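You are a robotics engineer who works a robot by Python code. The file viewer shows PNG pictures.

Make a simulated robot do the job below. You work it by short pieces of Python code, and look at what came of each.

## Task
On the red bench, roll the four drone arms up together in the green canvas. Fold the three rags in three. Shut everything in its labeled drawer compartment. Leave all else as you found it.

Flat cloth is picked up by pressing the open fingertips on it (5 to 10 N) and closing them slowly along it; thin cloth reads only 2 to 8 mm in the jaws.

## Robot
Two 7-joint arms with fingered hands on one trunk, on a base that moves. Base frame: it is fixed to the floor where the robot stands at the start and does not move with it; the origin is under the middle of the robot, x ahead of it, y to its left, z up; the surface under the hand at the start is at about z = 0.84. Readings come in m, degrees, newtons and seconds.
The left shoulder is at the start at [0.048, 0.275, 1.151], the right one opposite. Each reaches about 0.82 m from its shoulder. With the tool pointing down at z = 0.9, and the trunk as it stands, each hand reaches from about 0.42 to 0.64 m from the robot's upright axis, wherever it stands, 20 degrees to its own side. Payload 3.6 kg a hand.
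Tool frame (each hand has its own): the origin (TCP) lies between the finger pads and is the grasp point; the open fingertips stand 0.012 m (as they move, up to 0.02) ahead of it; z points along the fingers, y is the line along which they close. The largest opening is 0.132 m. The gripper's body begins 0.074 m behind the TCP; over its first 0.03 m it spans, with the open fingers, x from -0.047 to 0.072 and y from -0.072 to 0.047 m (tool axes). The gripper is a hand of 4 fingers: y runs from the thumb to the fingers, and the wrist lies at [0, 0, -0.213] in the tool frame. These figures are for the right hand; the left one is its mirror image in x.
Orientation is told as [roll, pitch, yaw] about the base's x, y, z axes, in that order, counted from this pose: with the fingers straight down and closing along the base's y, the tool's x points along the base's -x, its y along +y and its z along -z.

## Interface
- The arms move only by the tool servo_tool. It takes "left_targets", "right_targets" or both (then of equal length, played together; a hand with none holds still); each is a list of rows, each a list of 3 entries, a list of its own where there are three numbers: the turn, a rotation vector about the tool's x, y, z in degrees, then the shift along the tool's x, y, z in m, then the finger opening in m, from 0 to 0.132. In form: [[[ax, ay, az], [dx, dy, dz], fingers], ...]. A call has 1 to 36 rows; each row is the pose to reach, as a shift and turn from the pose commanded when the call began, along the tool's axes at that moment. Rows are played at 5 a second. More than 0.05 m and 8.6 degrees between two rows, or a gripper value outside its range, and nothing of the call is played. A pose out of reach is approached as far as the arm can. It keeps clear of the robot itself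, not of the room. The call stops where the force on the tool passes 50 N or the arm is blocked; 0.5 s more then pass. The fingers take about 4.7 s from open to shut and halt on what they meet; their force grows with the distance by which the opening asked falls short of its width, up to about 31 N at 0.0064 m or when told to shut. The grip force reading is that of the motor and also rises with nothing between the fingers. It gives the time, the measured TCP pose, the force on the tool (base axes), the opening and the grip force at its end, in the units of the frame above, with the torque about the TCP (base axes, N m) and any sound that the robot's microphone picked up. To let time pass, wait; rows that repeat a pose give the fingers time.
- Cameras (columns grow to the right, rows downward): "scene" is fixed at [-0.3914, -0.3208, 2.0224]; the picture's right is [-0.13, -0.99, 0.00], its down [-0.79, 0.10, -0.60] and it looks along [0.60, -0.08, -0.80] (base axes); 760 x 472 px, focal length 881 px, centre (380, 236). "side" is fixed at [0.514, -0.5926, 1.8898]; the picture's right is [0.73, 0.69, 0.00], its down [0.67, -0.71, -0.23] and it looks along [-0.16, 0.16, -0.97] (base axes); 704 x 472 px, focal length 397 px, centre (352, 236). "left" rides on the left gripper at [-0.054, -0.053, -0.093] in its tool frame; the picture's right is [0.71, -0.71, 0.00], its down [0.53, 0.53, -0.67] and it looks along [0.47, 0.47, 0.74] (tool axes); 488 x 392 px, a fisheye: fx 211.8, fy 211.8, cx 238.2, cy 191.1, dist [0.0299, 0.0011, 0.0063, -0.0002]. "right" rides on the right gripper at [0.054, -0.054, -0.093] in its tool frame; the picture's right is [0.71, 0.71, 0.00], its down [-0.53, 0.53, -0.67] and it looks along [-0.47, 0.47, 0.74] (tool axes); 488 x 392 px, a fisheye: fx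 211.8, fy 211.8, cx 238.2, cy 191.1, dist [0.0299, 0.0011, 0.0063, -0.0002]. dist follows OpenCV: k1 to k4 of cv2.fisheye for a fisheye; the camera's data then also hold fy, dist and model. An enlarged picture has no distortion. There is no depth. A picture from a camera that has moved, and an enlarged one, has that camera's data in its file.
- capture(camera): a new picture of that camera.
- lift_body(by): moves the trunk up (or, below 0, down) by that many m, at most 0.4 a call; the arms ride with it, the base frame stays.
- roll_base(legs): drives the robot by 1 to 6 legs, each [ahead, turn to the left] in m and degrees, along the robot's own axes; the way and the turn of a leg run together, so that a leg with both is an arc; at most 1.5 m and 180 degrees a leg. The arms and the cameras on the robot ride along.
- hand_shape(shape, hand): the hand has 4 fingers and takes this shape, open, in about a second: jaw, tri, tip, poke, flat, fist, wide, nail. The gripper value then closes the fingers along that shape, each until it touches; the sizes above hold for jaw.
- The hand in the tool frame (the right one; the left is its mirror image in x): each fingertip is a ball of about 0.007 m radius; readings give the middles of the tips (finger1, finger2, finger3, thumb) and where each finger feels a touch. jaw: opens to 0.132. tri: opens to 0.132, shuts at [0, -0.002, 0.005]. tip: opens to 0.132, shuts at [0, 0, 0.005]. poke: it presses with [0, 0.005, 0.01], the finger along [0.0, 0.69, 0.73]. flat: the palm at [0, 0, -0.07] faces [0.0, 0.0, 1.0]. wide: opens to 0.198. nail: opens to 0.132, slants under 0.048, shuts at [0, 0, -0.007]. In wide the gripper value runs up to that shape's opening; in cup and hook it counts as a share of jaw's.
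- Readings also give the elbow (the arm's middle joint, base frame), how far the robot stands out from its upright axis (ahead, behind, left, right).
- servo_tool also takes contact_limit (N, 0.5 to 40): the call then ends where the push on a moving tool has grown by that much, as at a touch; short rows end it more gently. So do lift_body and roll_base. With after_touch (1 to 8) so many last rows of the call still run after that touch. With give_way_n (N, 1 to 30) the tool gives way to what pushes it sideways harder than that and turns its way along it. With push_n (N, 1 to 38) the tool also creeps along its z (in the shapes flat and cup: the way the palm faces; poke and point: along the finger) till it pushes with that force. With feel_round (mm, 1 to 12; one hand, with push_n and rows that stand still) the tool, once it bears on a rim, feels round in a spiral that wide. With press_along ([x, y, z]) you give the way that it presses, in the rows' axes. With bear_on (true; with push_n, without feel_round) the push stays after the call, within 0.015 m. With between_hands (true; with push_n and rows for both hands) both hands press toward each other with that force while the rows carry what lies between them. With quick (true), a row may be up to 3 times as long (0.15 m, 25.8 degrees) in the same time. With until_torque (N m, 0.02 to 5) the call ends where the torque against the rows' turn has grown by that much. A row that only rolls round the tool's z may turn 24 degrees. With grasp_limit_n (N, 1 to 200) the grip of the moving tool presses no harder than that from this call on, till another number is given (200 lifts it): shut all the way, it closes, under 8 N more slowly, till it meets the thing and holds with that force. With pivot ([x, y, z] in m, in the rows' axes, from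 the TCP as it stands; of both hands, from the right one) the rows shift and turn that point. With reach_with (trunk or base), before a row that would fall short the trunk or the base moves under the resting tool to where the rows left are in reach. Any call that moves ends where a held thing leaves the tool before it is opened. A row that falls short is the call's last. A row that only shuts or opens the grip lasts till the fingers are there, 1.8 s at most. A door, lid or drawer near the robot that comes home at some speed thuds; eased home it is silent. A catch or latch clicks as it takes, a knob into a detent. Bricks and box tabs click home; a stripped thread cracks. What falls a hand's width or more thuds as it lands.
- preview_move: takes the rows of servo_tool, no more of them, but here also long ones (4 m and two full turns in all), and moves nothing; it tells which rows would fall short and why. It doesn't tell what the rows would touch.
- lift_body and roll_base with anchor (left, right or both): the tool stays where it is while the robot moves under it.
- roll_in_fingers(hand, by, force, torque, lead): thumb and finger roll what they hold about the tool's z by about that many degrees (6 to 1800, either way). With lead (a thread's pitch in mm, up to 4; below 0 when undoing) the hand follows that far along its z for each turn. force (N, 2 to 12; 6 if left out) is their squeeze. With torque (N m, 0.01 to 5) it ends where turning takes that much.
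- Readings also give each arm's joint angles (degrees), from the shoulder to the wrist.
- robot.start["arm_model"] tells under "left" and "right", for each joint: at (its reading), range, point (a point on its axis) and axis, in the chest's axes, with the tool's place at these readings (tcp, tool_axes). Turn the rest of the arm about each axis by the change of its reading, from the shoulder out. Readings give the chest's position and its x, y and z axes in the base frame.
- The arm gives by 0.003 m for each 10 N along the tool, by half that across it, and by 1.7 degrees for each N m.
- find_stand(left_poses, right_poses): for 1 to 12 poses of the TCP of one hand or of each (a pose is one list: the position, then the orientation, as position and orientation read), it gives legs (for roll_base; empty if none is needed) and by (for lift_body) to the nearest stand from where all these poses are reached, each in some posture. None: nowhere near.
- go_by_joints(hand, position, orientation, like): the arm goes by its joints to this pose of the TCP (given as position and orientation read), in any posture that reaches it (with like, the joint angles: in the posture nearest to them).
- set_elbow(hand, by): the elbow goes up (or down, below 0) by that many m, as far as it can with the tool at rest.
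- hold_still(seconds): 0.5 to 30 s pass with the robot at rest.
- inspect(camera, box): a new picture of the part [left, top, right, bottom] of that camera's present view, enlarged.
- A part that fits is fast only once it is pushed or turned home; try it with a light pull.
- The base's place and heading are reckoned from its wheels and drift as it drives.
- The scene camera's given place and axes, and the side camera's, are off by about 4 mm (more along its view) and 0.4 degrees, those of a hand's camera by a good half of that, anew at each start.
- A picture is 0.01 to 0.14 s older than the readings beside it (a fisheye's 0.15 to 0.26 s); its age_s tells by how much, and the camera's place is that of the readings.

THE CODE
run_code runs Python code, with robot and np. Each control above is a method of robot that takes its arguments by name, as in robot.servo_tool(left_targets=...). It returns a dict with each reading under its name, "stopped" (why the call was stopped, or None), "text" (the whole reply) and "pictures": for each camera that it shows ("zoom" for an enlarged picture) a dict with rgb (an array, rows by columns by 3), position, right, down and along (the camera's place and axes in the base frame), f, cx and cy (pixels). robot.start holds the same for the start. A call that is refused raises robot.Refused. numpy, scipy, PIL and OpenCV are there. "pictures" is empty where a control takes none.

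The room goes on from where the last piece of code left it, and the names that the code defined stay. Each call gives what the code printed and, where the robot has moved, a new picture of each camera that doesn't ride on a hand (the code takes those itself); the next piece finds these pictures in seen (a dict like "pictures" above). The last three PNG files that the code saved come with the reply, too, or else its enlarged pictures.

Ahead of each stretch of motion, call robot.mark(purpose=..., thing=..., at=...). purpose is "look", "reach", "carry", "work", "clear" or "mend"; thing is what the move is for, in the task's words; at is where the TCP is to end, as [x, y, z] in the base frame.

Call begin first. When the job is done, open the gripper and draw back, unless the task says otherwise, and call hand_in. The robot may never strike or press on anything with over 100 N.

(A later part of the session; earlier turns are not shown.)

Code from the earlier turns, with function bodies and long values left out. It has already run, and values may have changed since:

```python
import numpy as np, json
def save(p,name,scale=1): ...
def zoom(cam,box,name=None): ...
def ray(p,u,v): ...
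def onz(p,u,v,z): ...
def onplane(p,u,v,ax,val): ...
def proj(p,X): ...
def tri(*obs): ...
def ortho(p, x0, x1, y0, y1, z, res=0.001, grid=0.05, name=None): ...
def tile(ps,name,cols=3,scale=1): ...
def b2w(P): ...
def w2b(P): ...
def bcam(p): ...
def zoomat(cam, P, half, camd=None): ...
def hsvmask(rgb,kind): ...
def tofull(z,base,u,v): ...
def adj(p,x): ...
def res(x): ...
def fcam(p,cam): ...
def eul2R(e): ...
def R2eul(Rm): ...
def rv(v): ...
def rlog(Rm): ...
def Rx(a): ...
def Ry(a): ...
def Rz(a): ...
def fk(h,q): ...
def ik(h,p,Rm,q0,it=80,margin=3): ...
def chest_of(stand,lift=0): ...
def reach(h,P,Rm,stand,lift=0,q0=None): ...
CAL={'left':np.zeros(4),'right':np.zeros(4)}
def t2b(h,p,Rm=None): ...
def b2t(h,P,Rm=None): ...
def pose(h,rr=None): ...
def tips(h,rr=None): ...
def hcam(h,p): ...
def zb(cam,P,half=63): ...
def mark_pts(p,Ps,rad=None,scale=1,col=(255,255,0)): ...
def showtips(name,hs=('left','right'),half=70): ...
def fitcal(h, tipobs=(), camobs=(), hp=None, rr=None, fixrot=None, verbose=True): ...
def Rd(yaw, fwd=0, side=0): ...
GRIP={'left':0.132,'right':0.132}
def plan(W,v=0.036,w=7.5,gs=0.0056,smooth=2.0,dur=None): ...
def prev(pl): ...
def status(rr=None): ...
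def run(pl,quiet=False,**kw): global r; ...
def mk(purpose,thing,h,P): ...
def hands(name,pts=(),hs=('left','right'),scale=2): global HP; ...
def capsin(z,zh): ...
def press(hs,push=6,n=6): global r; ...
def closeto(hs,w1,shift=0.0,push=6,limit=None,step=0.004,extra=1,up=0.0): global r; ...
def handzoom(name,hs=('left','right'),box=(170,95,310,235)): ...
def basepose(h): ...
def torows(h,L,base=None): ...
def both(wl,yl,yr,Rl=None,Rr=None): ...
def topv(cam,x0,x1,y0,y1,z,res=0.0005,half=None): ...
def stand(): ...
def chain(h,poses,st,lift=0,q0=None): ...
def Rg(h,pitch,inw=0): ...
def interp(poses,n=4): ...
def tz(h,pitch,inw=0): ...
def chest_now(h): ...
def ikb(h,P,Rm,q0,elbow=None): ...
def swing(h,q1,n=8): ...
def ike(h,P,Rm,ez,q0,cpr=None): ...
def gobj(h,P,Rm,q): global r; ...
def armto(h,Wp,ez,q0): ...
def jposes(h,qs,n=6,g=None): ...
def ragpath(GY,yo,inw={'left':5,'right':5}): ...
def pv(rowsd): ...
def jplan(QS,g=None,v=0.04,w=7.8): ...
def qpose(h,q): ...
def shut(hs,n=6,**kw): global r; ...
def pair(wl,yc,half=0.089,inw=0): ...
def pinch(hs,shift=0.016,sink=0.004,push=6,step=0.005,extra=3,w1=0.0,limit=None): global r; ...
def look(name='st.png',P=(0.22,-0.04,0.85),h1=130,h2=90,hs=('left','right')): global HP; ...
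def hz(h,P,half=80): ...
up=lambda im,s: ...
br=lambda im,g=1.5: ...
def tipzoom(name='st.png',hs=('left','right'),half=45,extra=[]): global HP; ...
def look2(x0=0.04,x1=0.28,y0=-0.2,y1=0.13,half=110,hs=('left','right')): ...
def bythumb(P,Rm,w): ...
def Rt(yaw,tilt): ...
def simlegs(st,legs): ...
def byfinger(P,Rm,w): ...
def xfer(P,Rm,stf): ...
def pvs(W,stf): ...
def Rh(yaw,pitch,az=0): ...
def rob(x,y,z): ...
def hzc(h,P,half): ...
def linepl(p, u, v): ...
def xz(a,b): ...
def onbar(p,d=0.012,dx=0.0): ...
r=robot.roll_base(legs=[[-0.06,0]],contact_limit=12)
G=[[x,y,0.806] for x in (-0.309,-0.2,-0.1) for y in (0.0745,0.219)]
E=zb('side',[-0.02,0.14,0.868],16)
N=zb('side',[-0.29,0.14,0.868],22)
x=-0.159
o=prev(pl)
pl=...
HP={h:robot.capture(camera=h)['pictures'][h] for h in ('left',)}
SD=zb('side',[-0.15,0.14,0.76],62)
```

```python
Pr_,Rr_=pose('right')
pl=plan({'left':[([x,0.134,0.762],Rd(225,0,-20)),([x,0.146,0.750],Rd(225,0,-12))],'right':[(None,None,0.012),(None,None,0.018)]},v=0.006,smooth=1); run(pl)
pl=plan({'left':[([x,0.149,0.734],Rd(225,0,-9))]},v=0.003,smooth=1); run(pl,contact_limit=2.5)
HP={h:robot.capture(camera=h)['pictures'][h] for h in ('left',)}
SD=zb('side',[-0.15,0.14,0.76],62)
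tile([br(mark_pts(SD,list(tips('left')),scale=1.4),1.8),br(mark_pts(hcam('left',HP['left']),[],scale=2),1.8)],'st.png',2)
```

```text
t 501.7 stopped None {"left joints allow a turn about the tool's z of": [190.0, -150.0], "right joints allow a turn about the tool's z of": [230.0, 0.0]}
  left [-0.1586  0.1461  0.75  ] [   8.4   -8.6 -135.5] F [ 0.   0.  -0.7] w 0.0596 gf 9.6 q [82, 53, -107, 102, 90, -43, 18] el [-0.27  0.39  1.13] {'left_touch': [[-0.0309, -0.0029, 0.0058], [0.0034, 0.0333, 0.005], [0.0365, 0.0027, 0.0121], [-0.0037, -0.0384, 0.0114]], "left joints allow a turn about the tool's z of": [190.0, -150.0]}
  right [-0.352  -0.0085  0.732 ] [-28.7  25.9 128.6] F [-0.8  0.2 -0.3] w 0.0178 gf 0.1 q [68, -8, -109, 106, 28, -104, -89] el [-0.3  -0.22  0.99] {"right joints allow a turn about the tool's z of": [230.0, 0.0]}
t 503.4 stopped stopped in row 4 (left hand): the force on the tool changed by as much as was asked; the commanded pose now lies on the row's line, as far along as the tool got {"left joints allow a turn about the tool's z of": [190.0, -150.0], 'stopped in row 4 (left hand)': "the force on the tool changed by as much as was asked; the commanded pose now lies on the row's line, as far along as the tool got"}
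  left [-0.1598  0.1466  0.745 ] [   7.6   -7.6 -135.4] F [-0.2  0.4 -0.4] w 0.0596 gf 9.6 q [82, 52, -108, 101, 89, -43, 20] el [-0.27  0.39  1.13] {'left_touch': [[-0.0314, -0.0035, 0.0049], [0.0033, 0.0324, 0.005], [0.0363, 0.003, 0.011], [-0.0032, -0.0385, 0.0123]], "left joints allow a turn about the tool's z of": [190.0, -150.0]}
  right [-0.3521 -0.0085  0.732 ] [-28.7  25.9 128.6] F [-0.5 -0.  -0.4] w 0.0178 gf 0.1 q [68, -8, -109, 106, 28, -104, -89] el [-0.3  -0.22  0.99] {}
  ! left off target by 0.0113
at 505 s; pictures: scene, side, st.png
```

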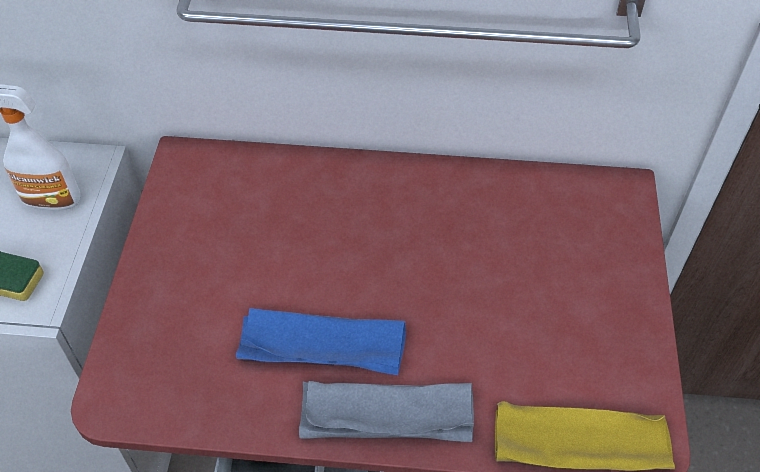

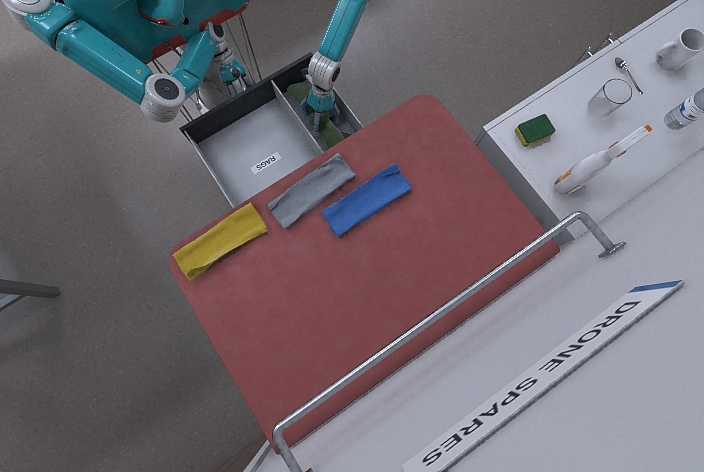

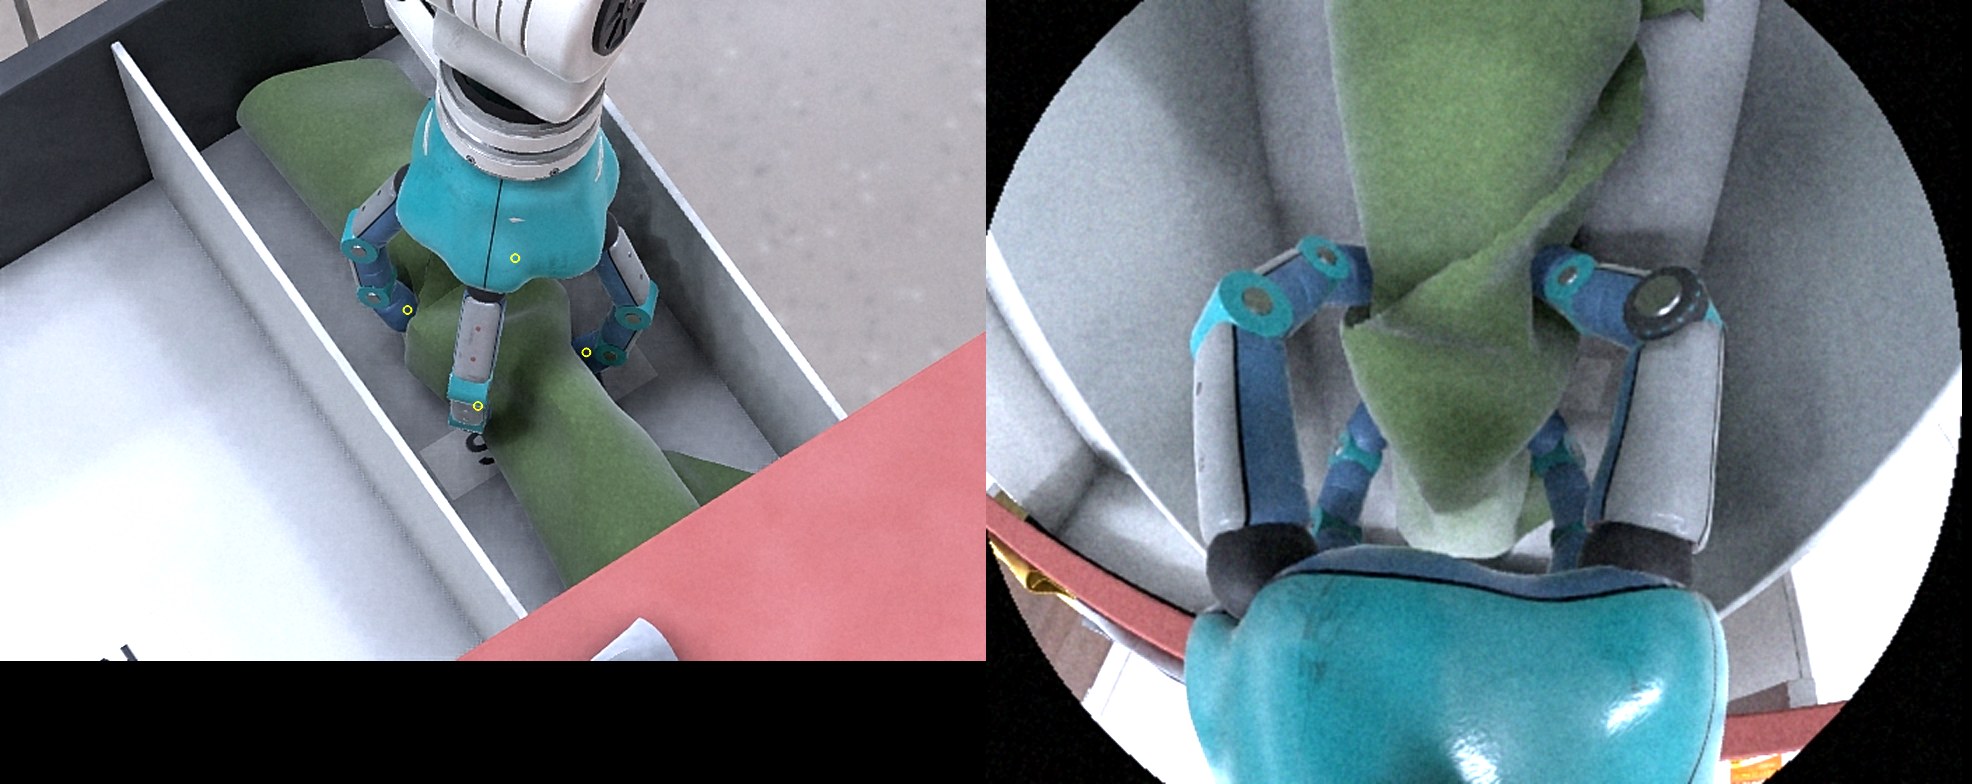

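```python
mk('clear','canvas roll with the drone arms','left',[-0.15,0.13,0.90])
pl=plan({'left':[([x,0.147,0.7435],Rd(225,0,-9),0.066),([x,0.147,0.745],Rd(225,0,-1),0.105),([x,0.147,0.765],Rd(225),0.113),([x,0.146,0.835],Rd(225),0.113),([x+0.01,0.14,0.89],Rd(225),0.10)]},v=[0.004,0.004,0.01,0.025,0.025],smooth=1.2); o=prev(pl)
run(pl)
HP={h:robot.capture(camera=h)['pictures'][h] for h in ('left',)}
SD=zb('side',[-0.15,0.14,0.76],62)
tile([br(mark_pts(SD,[],scale=1.4),1.8),br(mark_pts(hcam('left',HP['left']),[],scale=2),1.6)],'st.png',2)
```

```text
20 rows: every row is in reach
left fingertips at the last pose, as now bent (base frame): [[-0.035, -0.228, 0.889], [0.013, -0.24, 0.889], [0.026, -0.19, 0.889], [-0.024, -0.179, 0.889]]
t 510.8 stopped None {"left joints allow a turn about the tool's z of": [190.0, -150.0]}
  left [-0.1487  0.1399  0.8906] [ 1.00e-01  0.00e+00 -1.35e+02] F [-0.3  0.2  0.4] w 0.0984 gf 0.0 q [100, 55, -103, 107, 100, -64, 23] el [-0.27  0.37  1.23] {"left joints allow a turn about the tool's z of": [190.0, -150.0]}
  right [-0.3521 -0.0086  0.7321] [-28.7  25.9 128.6] F [-0.6 -0.  -0.4] w 0.0178 gf 0.0 q [68, -8, -109, 106, 28, -104, -89] el [-0.3  -0.22  0.99] {}
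at 511 s; pictures: scene, side, st.png
```

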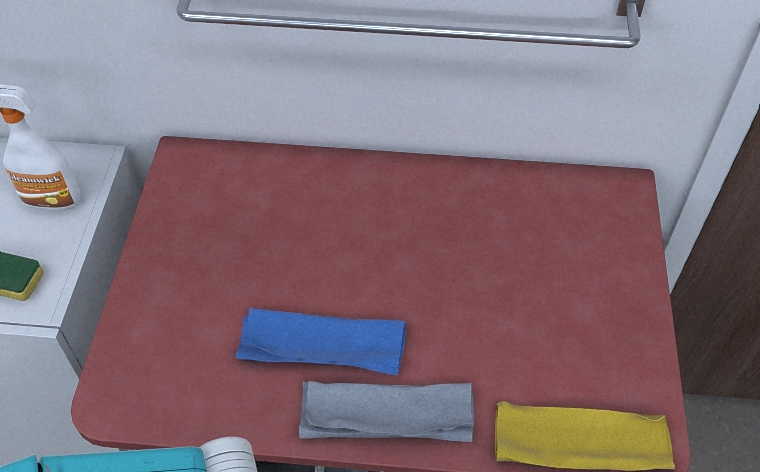

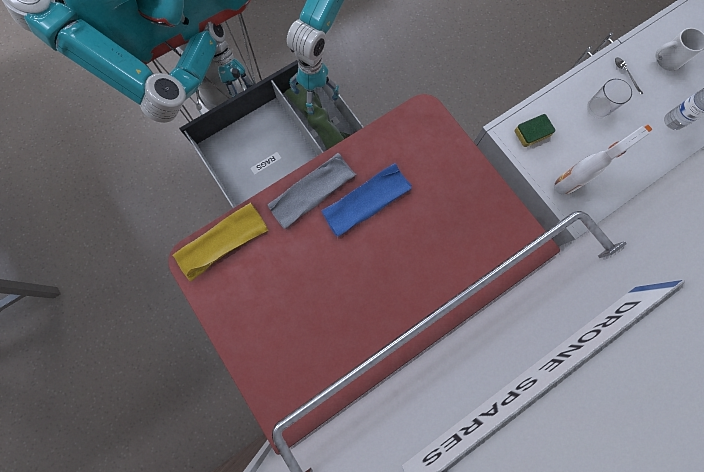

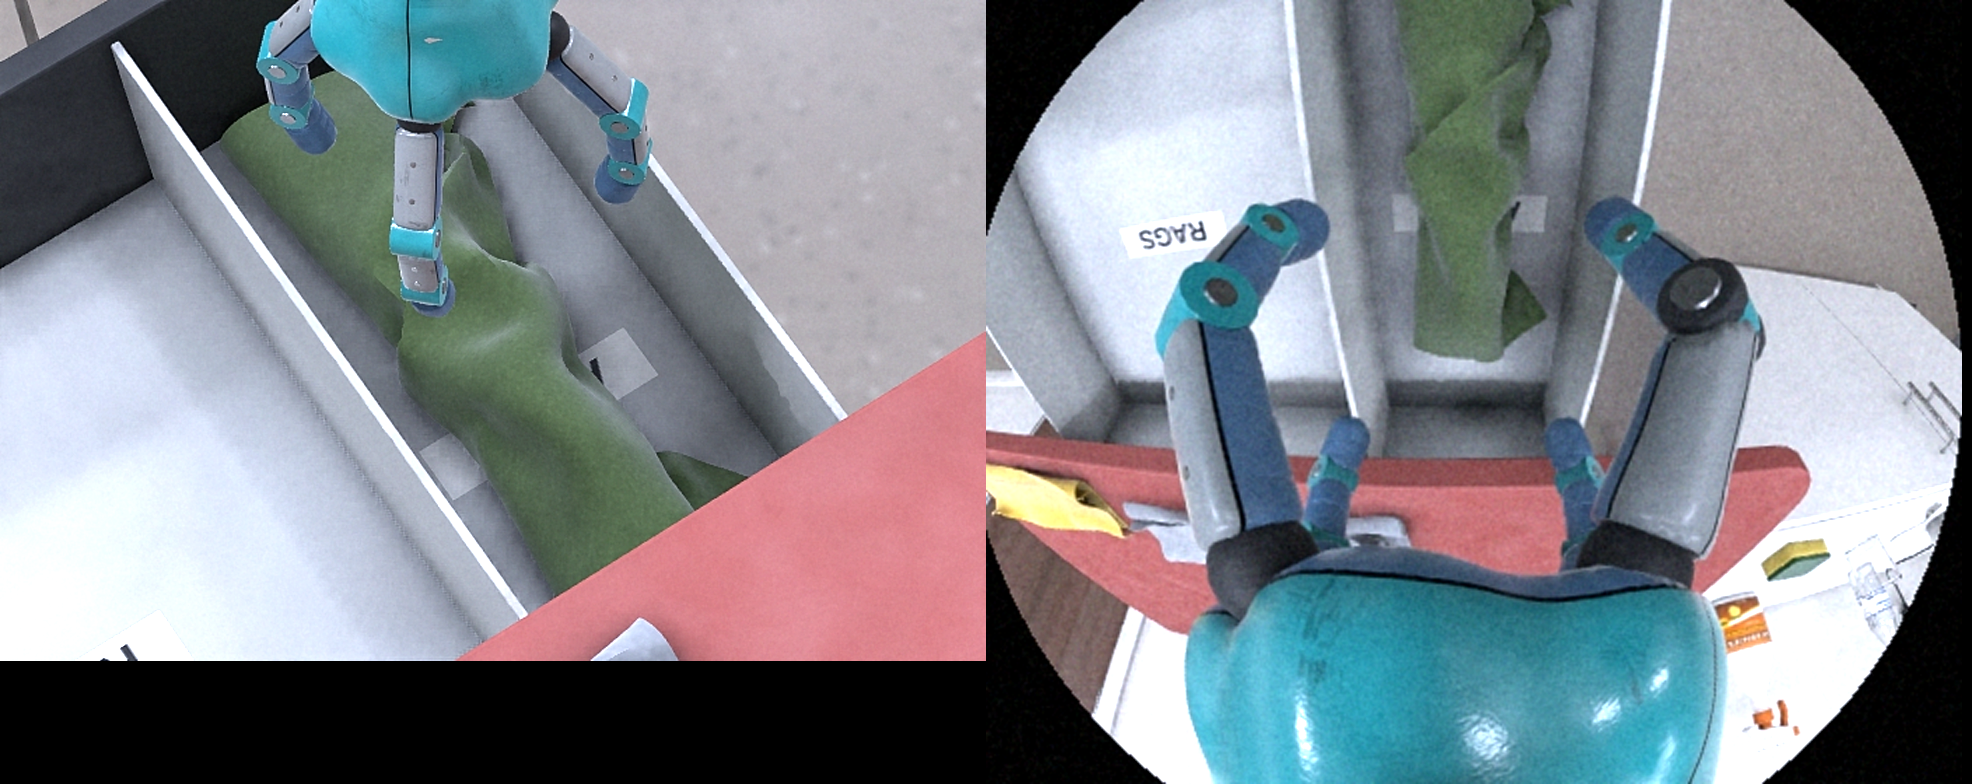

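```python
Pr_,Rr_=pose('right')
W={'right':[(Pr_+[-0.002,0,0.002],Rd(135,37),0.048),(Pr_+[-0.009,0,0.014],Rd(135,33),0.05),([-0.362,-0.03,0.775],Rd(135,14),0.05),([-0.35,-0.09,0.85],Rd(135,0),0.05),([-0.26,-0.10,0.895],Rd(135,15),0.05),([-0.10,-0.095,0.905],Rd(135,40),0.05)],
   'left':[([-0.145,0.135,0.895],Rd(195),0.075),([-0.143,0.13,0.897],Rd(180),0.065),([-0.14,0.125,0.9],Rd(155,3),0.05),([-0.13,0.115,0.905],Rd(125,10),0.05),([-0.115,0.09,0.905],Rd(90,22),0.05),([-0.06,0.065,0.905],Rd(45,40),0.05)]}
pl=plan(W,v=[0.005,0.008,0.015,0.025,0.03,0.035],w=7.5,smooth=1.5); o=prev(pl)
a=topv('side',-0.03,0.26,-0.45,0.25,0.85,res=0.0006); b=topv('scene',-0.03,0.26,-0.45,0.25,0.85,res=0.0006); tile([br(a),br(b,1.3)],'st.png',1)
```

```text
28 rows: right hand would fall short: row 8, 9, 10, 11, 12, 13, 14, 15, 16, 17, 18, 19, 20, 21, 22, 23, 24, 25, 26, 27, 28 (row 8: the arm would meet the robot's body; short by 0.006 m and 2.0 degrees; another posture of the arm reaches the last pose; with reach_with the robot looks for a place from which the rows are in reach)
left fingertips at the last pose, as now bent (base frame): [[0.105, -0.273, 0.929], [0.047, -0.259, 0.879], [0.03, -0.334, 0.879], [0.087, -0.349, 0.93]]
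right fingertips at the last pose, as now bent (base frame): [[-0.007, -0.46, 0.902], [-0.023, -0.456, 0.887], [-0.018, -0.434, 0.887], [-0.002, -0.438, 0.901]]
at 511 s; pictures: scene, side, st.png
```

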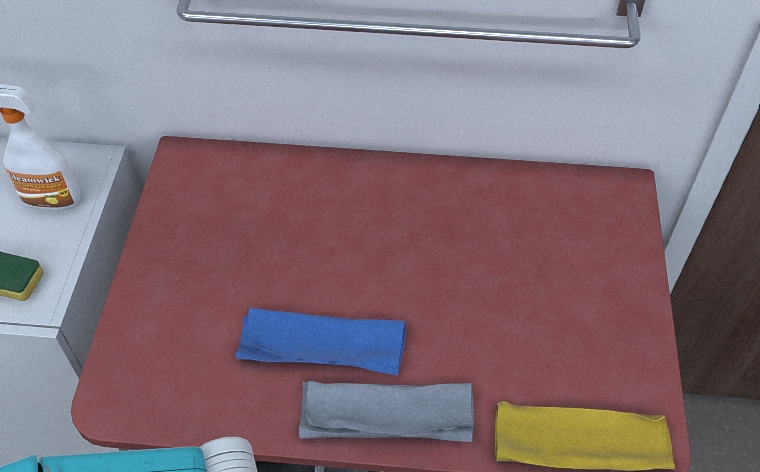

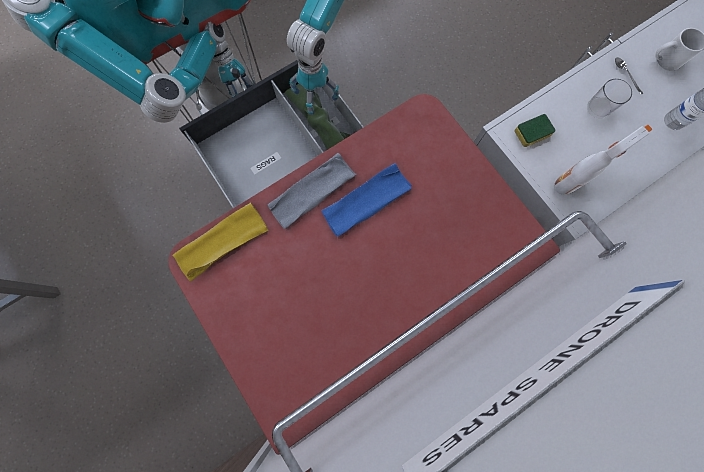

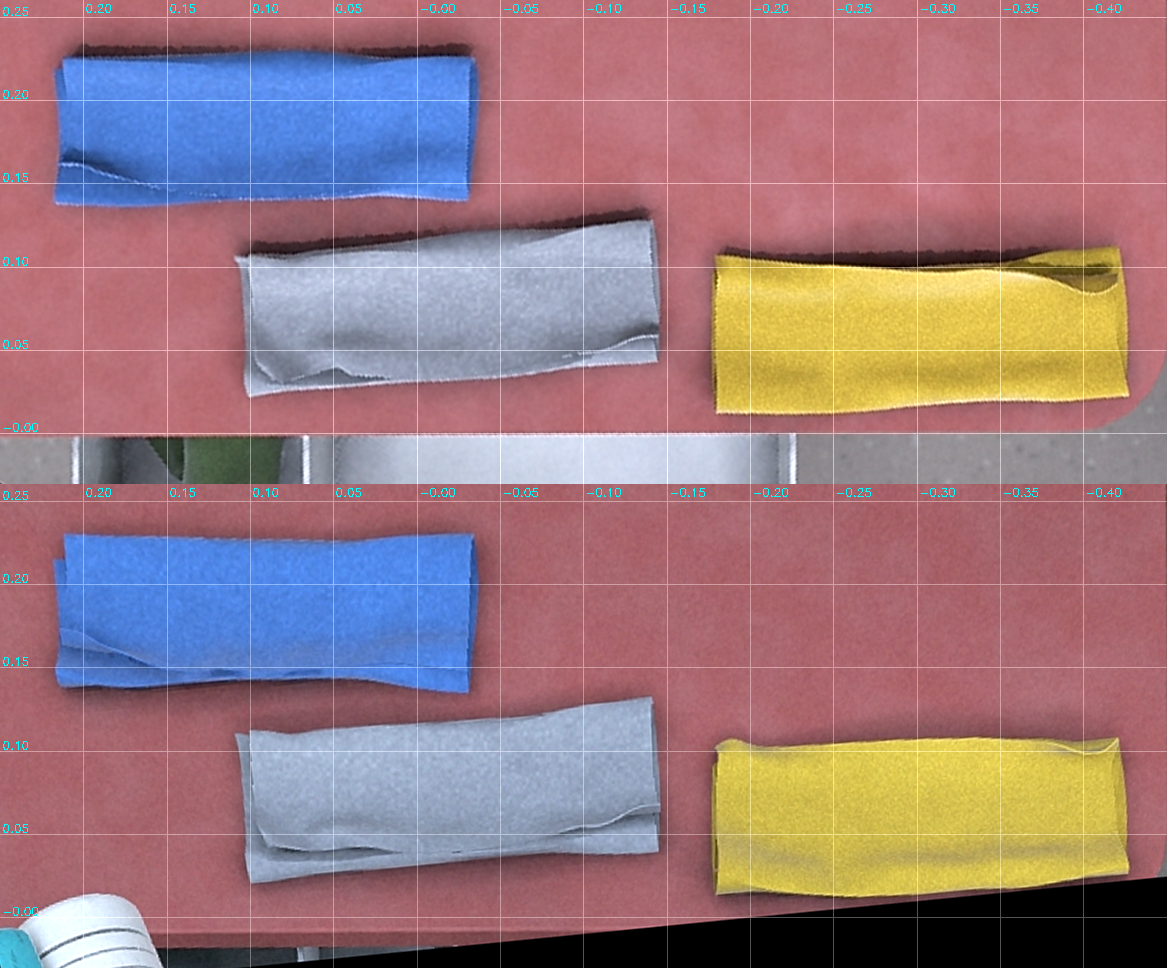

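View /workdir/runs/start0/st.png

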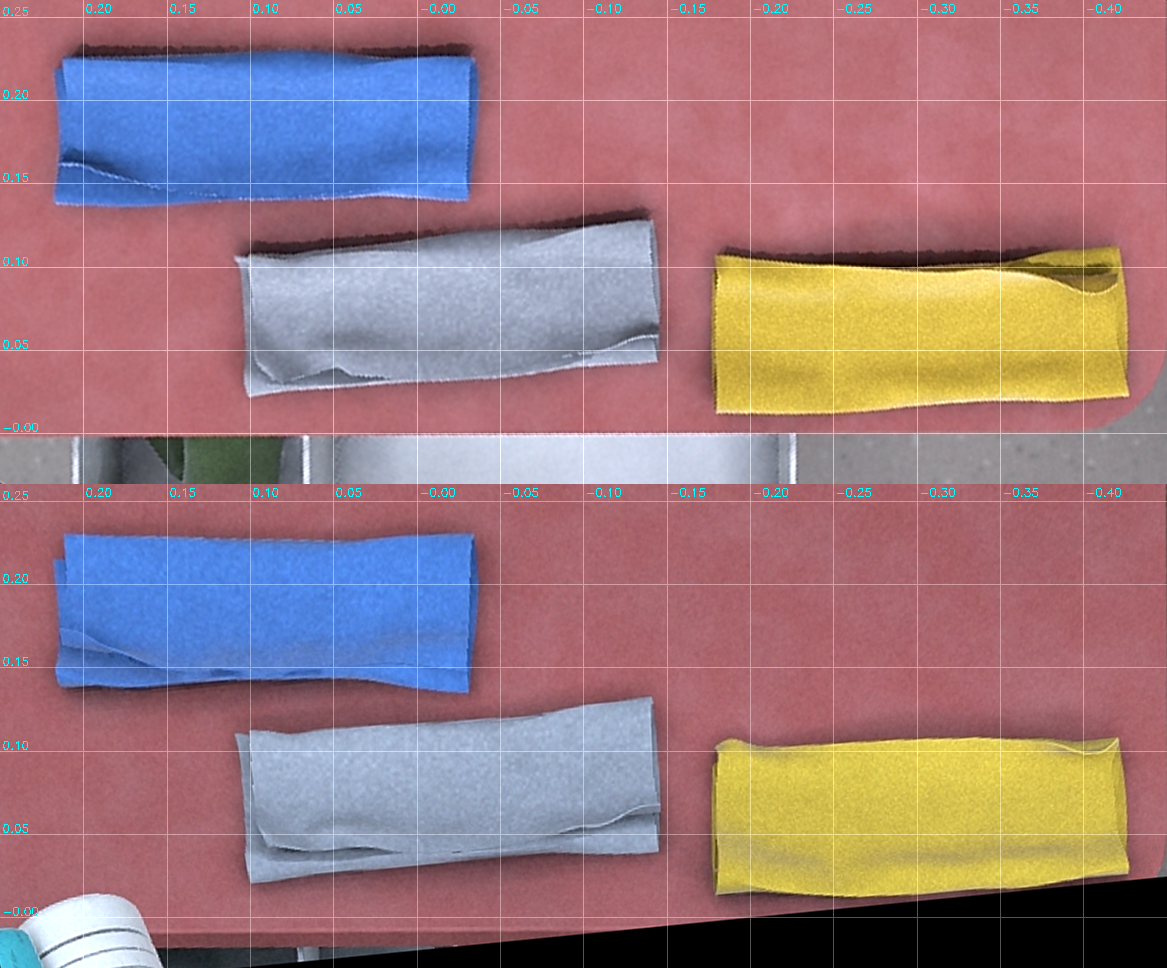

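```python
import inspect as _i
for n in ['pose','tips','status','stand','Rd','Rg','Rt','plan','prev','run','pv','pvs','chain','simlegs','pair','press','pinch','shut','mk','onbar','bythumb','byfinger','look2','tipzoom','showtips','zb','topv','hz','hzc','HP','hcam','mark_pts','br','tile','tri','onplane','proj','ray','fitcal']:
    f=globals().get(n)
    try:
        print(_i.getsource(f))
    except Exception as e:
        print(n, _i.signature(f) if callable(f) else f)
status(); print(stand()); print(CAL, GRIP)
```

```text
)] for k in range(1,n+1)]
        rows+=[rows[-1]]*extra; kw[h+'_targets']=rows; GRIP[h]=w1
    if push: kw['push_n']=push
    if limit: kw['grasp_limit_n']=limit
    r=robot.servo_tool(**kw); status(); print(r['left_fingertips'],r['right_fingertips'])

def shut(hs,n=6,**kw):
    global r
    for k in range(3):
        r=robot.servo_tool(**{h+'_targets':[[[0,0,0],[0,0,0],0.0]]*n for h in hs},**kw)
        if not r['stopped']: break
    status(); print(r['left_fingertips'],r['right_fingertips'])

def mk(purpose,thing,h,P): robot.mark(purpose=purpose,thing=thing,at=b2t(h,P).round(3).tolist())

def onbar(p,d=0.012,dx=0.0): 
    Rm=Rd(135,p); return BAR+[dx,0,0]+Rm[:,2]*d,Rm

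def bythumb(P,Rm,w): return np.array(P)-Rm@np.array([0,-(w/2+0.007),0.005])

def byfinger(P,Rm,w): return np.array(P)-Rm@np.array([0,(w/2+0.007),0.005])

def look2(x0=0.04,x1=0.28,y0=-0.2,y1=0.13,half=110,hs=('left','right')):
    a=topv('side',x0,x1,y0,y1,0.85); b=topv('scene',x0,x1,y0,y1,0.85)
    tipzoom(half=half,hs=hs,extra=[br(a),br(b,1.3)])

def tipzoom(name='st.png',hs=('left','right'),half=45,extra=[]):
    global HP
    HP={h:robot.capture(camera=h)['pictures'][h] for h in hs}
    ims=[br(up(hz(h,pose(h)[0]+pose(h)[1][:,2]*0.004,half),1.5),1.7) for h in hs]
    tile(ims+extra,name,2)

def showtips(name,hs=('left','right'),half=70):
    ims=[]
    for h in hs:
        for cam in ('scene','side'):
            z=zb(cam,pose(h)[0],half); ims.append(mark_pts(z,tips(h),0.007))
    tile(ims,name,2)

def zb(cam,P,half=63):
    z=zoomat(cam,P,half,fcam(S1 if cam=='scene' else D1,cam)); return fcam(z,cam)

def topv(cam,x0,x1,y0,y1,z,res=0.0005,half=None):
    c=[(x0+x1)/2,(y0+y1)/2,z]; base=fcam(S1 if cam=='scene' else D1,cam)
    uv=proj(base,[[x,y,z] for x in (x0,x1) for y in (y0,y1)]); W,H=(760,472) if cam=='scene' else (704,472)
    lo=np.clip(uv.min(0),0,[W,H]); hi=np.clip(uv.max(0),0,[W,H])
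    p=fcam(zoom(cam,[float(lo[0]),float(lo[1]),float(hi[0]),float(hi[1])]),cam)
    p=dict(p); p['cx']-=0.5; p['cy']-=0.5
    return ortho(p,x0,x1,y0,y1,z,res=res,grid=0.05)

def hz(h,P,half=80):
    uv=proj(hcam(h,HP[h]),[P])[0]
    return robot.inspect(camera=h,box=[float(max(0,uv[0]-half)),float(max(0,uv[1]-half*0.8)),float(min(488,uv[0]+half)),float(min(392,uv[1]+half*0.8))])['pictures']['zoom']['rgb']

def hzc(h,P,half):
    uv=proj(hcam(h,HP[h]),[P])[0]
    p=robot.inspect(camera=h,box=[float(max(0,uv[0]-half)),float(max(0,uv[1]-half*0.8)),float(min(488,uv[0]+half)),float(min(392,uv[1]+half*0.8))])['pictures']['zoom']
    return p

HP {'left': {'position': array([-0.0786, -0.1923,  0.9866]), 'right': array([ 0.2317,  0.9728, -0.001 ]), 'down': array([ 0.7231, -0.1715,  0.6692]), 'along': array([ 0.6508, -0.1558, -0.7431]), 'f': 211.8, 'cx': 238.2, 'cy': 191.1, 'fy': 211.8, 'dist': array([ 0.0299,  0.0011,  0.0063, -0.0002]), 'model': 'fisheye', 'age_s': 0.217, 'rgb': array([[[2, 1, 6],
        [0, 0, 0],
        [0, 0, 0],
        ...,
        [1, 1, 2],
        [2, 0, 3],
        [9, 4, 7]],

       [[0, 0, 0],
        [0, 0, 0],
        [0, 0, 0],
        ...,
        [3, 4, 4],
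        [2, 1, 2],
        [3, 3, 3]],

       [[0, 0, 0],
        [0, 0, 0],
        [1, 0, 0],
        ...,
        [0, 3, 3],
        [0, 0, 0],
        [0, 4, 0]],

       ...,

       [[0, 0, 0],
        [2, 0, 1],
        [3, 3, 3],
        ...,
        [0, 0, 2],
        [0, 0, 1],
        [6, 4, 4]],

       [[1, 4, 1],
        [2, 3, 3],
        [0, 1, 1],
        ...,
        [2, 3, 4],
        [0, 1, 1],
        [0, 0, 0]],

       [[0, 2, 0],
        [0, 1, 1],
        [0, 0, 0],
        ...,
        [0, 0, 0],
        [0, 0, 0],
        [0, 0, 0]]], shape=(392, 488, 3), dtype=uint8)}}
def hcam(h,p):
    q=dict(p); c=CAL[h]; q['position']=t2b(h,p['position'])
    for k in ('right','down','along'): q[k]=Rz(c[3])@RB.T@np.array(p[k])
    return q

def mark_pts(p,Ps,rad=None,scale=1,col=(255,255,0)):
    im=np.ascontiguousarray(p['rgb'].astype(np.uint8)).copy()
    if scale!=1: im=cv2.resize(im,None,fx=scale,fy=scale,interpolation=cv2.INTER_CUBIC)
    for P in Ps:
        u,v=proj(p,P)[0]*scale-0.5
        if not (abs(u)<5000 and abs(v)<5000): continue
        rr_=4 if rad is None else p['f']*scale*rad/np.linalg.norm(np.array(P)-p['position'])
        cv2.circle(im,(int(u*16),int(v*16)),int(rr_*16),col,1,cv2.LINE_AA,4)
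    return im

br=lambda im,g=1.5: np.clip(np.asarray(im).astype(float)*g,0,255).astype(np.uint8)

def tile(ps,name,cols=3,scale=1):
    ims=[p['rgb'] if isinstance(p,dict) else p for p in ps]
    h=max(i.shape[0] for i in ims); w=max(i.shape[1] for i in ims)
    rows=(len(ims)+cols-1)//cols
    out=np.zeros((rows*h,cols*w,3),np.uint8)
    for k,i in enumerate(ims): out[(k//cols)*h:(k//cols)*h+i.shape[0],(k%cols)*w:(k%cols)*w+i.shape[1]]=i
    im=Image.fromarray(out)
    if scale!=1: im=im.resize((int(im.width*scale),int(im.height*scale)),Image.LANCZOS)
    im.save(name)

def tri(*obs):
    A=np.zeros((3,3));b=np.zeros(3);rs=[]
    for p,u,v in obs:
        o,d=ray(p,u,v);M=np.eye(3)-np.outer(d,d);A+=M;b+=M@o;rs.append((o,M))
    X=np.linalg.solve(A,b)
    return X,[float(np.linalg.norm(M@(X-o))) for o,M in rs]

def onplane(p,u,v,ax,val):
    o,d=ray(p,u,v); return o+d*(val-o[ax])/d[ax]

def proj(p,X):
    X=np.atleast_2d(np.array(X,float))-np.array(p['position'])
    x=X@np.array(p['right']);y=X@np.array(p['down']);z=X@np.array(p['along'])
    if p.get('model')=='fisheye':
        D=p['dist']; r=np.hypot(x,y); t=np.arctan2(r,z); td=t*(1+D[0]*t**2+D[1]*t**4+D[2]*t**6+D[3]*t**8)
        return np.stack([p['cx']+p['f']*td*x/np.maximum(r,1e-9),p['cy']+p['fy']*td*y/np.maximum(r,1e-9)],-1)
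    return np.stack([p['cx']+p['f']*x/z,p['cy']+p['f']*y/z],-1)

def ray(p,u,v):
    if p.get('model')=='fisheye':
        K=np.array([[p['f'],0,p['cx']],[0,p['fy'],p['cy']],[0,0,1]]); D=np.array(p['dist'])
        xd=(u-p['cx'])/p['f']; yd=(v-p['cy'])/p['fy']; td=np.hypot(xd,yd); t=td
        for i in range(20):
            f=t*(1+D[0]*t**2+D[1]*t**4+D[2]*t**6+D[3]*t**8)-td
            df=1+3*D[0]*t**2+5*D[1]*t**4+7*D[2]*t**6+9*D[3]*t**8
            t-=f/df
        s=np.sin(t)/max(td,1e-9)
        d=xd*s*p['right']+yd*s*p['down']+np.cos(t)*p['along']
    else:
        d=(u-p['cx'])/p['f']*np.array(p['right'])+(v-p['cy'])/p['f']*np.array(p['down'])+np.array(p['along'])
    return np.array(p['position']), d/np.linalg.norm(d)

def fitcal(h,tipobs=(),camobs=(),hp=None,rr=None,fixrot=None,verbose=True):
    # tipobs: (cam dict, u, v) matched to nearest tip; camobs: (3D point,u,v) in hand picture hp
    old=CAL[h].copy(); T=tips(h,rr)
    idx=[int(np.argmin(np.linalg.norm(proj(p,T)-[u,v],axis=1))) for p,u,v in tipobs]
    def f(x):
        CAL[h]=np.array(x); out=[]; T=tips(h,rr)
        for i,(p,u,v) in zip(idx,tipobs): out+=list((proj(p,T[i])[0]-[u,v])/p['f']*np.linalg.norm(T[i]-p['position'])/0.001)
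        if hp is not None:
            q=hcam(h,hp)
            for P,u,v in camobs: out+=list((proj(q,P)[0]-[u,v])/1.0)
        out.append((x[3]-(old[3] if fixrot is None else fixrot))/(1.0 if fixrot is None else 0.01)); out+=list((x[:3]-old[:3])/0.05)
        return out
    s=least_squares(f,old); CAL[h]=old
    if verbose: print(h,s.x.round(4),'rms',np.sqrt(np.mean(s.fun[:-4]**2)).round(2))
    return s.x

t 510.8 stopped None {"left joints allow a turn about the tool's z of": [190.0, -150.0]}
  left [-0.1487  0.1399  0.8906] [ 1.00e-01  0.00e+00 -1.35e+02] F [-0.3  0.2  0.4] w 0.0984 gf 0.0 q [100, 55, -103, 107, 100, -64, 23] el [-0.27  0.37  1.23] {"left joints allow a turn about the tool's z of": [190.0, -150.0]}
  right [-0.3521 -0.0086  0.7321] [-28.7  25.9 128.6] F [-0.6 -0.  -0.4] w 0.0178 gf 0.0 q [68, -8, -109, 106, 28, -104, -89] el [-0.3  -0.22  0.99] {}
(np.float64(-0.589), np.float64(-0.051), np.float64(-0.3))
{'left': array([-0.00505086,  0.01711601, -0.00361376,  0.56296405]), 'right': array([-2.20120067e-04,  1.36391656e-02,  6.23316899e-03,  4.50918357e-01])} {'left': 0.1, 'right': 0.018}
at 511 s; pictures: none, as the robot has not moved
```

```python
a=robot.capture(camera='side')['pictures']['side']; b=robot.capture(camera='scene')['pictures']['scene']
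tile([br(a['rgb'],1.2),br(b['rgb'],1.2)],'st.png',1)
```

```text
at 511 s; pictures: st.png
```

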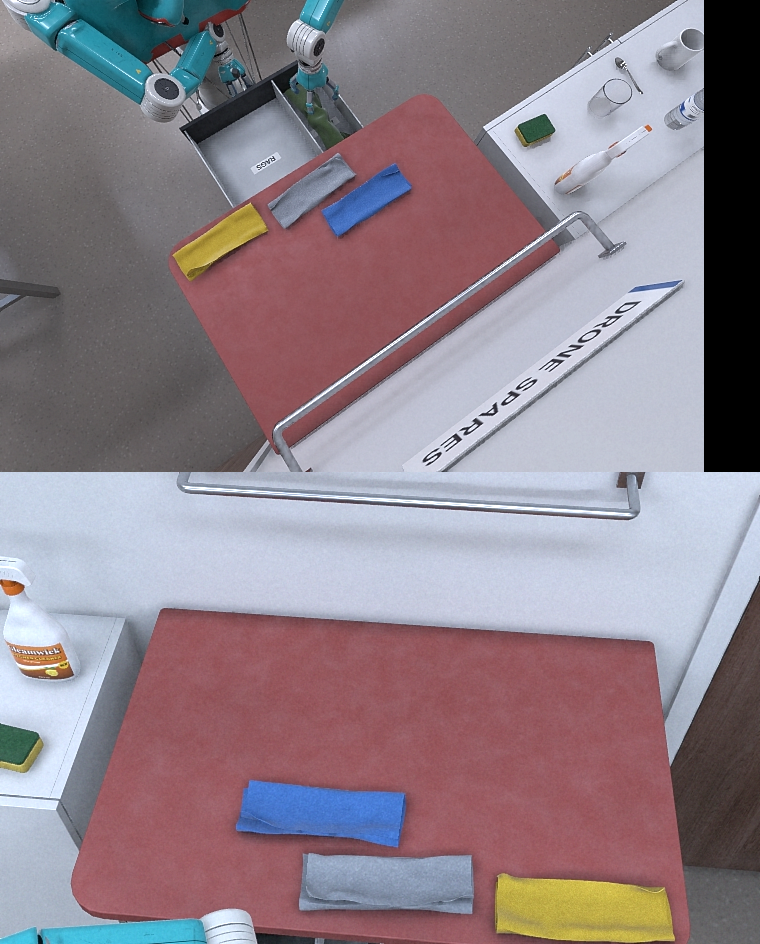

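```python
P0,R0=pose('right')
def tryp(W):
    pl=plan({'right':W}); o=robot.preview_move(right_targets=torows('right',pl['right'][:36]))
    txt=' / '.join(l for l in o['text'].split('\n') if 'fingertips' not in l); print(len(pl['right']),txt[:400])
    return pl
for W in ([(P0+[-0.006,0,0.006],None,0.05),(P0+[-0.009,0,0.02],Rd(135,34),None)],
          [(P0+[-0.006,0,0.006],None,0.05),(P0+[-0.009,0,0.02],Rd(135,30),None),(P0+[-0.012,0,0.04],Rd(135,15),None)],
          [(P0+[-0.006,0,0.006],None,0.05),(P0+[-0.009,0,0.02],Rd(135,30),None),(P0+[-0.02,-0.05,0.03],Rd(135,15),None),(P0+[-0.02,-0.1,0.06],Rd(135,5),None),(P0+[-0.02,-0.12,0.12],Rd(135,0),None)],
          [(P0+[-0.006,0,0.006],None,0.05),(P0+[-0.009,0,0.02],Rd(135,30),None),(P0+[-0.03,0,0.025],Rd(135,5),None),(P0+[-0.03,-0.02,0.05],Rd(135,-10),None),(P0+[-0.03,-0.05,0.12],Rd(135,-15),None)]):
    tryp(W)
print(r['chest'] if 'chest' in r else [k for k in r.keys()])
```

```text
9 every row is in reach
11 right hand would fall short: row 9, 10, 11 (row 9: the arm would meet the robot's body; short by 0.012 m and 8.0 degrees; no clear posture reaches the last pose from here; it does with the base -0.1 m ahead and 0.0 to the left; it does with the tool turned by [8.0, 7.0, 11.0] degrees about the base axes; with reach_with the robot looks for a place from which the rows are in reach)
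15 right hand would fall short: row 9, 10, 11, 12, 13, 14, 15 (row 9: the arm would meet the robot's body; short by 0.016 m and 6.0 degrees; no clear posture reaches the last pose from here; it does with the base 0.2 m ahead and 0.0 to the left; with reach_with the robot looks for a place from which the rows are in reach)
17 right hand would fall short: row 9, 10, 11, 12, 13, 14, 15, 16, 17 (row 9: the arm would meet the robot's body; short by 0.005 m and 5.0 degrees; no clear posture reaches the last pose from here; it does with the base -0.2 m ahead and 0.0 to the left; with reach_with the robot looks for a place from which the rows are in reach)
['stopped', 'text', 't', 'left_position', 'left_orientation', 'left_wrist_force', 'left_moment', 'left_grip_width', 'left_grasp_force', 'left_shape', 'left_fingertips', 'left_joint angles', 'left_elbow', 'right_position', 'right_orientation', 'right_wrist_force', 'right_moment', 'right_grip_width', 'right_grasp_force', 'right_shape', 'right_fingertips', 'right_joint angles', 'right_elbow', "left joints allow a turn about the tool's z of", 'trunk travel left (down, up)', 'robot x, y, heading', 'stands out', 'chest position', 'chest axes', 'pictures']
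at 511 s; pictures: scene, side
```

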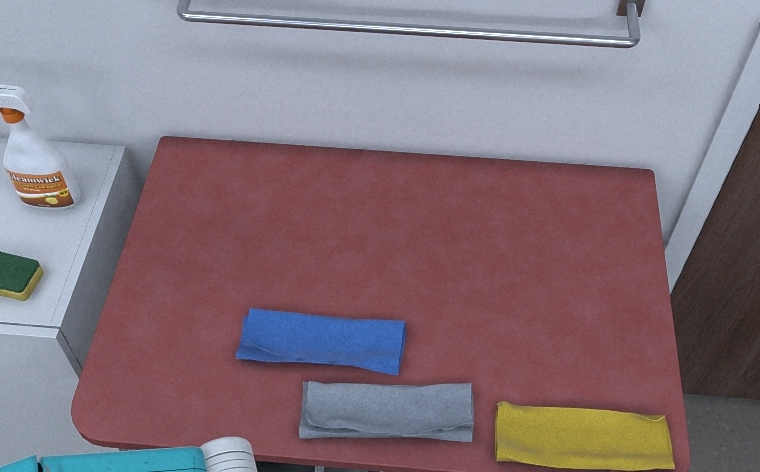

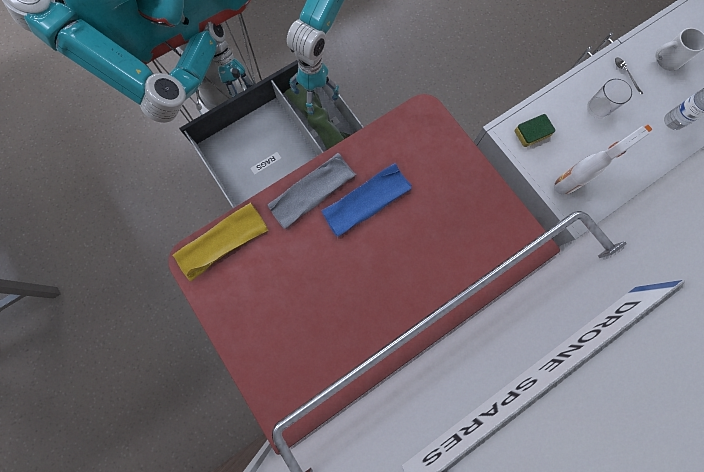

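```python
print(r['left_fingertips'],r['right_fingertips'],r['trunk travel left (down, up)'],r['stands out'],r['chest position'],r['chest axes'])
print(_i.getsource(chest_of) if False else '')
am=robot.start['arm_model']
print([ (j['range']) for j in am['left']['joints']] if 'joints' in am['left'] else am['left'].keys())
YC=-0.078
for st,lift in (((-0.528,-0.051,-0.3),0.09),((-0.528,-0.051,-0.3),0.0),((-0.589,-0.051,-0.3),0.09)):
    print(st,lift)
    L=[([-0.149,0.14,0.98],Rd(225)),([-0.12,0.1,0.98],Rd(180,10)),([-0.1,0.1,0.96],Rd(135,20)),([-0.05,0.05,0.94],Rd(90,35)),([0.09,0.0,0.88],Rz(-15)@Rd(45,45)),([0.02,YC+0.08,0.83],Rd(45,70)),([-0.06,YC+0.08,0.735],Rd(45,35)),([-0.224,YC+0.08,0.735],Rd(45,20)),([0.20,0.09,0.88],Rz(-12)@Rd(45,55))]
    for s in chain('left',L,st,lift): print('  L',s)
    Rr=[([-0.36,-0.01,0.84],Rd(135,34)),([-0.3,-0.08,0.86],Rd(135,30)),([-0.2,-0.15,0.88],Rd(135,45)),([0.02,YC-0.08,0.83],Rd(135,70)),([-0.06,YC-0.08,0.735],Rd(135,35)),([-0.224,YC-0.08,0.735],Rd(135,20)),([0.08,-0.26,0.88],Rd(135,45))]
    for s in chain('right',Rr,st,lift): print('  R',s)
```

```text
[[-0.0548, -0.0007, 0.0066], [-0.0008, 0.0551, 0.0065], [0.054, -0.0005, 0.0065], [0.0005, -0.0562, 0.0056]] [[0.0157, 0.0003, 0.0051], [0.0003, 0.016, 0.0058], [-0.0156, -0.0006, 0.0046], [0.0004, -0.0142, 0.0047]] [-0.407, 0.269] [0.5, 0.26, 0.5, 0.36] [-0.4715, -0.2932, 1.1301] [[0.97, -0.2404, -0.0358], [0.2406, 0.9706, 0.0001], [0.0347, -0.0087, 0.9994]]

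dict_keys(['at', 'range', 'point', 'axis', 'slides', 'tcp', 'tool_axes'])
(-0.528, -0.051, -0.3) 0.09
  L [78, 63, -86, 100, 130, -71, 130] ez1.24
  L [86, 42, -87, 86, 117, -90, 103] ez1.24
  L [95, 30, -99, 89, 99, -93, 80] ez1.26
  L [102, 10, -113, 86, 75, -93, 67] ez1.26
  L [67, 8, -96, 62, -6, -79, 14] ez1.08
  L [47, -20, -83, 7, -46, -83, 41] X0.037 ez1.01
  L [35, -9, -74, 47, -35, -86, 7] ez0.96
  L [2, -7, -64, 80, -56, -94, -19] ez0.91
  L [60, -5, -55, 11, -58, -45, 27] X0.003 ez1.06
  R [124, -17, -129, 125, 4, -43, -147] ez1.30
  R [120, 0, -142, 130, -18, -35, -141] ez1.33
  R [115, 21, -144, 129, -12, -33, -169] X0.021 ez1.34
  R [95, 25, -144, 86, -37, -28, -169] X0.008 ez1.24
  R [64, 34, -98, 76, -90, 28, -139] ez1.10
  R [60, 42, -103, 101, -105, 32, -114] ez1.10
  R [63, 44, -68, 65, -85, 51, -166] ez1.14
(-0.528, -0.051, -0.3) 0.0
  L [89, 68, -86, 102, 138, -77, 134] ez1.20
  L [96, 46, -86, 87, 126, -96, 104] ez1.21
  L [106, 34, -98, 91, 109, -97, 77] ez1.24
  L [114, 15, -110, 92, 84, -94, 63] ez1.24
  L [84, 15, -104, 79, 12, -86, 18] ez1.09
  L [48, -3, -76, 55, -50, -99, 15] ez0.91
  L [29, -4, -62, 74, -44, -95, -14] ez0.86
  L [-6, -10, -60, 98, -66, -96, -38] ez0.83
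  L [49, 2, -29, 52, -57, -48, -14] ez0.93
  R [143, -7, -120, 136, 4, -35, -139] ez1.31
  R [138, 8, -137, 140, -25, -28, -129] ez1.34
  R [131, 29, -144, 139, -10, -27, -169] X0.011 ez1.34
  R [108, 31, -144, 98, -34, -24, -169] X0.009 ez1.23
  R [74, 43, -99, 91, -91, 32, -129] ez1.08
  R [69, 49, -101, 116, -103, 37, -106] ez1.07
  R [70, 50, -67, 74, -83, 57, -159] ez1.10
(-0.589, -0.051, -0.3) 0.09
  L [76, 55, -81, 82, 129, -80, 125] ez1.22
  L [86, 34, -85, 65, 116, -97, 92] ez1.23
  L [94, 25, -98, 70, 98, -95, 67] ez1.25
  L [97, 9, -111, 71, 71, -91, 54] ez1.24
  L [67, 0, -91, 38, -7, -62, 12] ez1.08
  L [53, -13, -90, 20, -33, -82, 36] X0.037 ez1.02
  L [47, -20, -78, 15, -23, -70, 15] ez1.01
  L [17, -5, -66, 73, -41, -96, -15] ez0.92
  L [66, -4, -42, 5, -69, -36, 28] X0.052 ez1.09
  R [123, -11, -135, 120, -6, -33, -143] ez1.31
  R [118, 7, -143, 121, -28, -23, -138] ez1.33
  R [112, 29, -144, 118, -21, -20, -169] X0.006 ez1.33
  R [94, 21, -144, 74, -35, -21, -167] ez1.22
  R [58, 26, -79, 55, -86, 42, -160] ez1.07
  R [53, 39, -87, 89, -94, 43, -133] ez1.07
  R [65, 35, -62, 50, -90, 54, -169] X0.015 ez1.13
at 511 s; pictures: none, as the robot has not moved
```

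```python
for h in ('left','right'):
    print(chain(h,[pose(h)],stand()), np.round(r[h+'_joint angles']))
    print(np.round(pose(h)[1],2))
print(np.round(Rd(225),2))
print(am['left']['range'],am['right']['range'])
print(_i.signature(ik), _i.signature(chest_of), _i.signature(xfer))
print(chest_of(stand(),0))
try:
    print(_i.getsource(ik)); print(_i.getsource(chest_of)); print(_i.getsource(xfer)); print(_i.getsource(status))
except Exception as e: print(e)
```

```text
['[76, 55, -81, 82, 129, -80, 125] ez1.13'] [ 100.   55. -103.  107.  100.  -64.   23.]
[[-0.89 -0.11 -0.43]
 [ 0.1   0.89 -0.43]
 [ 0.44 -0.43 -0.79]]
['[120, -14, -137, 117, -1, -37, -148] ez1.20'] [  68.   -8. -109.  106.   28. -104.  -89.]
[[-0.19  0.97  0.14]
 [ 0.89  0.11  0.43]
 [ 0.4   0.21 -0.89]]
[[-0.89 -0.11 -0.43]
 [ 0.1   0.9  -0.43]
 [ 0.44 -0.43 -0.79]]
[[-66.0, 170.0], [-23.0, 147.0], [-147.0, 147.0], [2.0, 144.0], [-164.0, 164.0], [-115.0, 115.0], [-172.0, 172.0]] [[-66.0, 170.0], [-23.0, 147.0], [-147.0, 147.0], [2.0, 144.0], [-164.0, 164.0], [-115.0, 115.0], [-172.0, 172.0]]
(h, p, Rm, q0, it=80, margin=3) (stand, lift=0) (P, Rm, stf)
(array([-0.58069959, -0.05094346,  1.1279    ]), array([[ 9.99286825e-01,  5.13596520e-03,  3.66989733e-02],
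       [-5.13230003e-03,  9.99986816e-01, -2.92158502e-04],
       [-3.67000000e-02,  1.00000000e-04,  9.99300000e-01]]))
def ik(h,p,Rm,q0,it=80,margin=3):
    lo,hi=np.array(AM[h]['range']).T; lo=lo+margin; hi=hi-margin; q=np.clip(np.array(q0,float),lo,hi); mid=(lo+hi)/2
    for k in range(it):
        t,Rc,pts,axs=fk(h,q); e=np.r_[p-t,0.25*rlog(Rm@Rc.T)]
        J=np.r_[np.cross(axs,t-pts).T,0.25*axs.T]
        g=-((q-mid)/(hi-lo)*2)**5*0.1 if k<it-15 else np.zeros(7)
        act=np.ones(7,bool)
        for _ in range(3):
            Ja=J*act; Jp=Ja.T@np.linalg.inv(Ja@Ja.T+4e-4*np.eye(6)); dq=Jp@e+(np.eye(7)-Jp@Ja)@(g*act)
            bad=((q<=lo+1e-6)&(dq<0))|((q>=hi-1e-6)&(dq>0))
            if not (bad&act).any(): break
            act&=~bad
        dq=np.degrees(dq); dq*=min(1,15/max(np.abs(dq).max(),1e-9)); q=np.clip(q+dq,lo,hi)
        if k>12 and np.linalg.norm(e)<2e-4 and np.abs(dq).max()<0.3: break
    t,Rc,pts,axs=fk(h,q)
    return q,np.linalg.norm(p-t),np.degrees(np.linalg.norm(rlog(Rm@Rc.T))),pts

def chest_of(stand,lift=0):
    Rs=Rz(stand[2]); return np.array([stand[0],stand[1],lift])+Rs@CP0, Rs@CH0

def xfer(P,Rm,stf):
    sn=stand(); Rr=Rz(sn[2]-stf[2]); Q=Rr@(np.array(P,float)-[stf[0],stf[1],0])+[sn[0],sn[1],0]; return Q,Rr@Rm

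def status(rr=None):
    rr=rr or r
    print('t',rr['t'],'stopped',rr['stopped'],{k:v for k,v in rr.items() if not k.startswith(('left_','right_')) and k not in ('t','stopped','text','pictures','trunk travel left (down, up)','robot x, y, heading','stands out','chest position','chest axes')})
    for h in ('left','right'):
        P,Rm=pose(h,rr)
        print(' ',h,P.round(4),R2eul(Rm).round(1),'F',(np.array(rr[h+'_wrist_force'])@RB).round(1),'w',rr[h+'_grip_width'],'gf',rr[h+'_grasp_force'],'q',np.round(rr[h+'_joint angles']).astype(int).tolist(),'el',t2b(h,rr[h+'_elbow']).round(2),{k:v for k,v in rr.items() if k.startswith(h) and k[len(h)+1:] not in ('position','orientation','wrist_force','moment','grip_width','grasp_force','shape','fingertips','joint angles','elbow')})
at 511 s; pictures: none, as the robot has not moved
```

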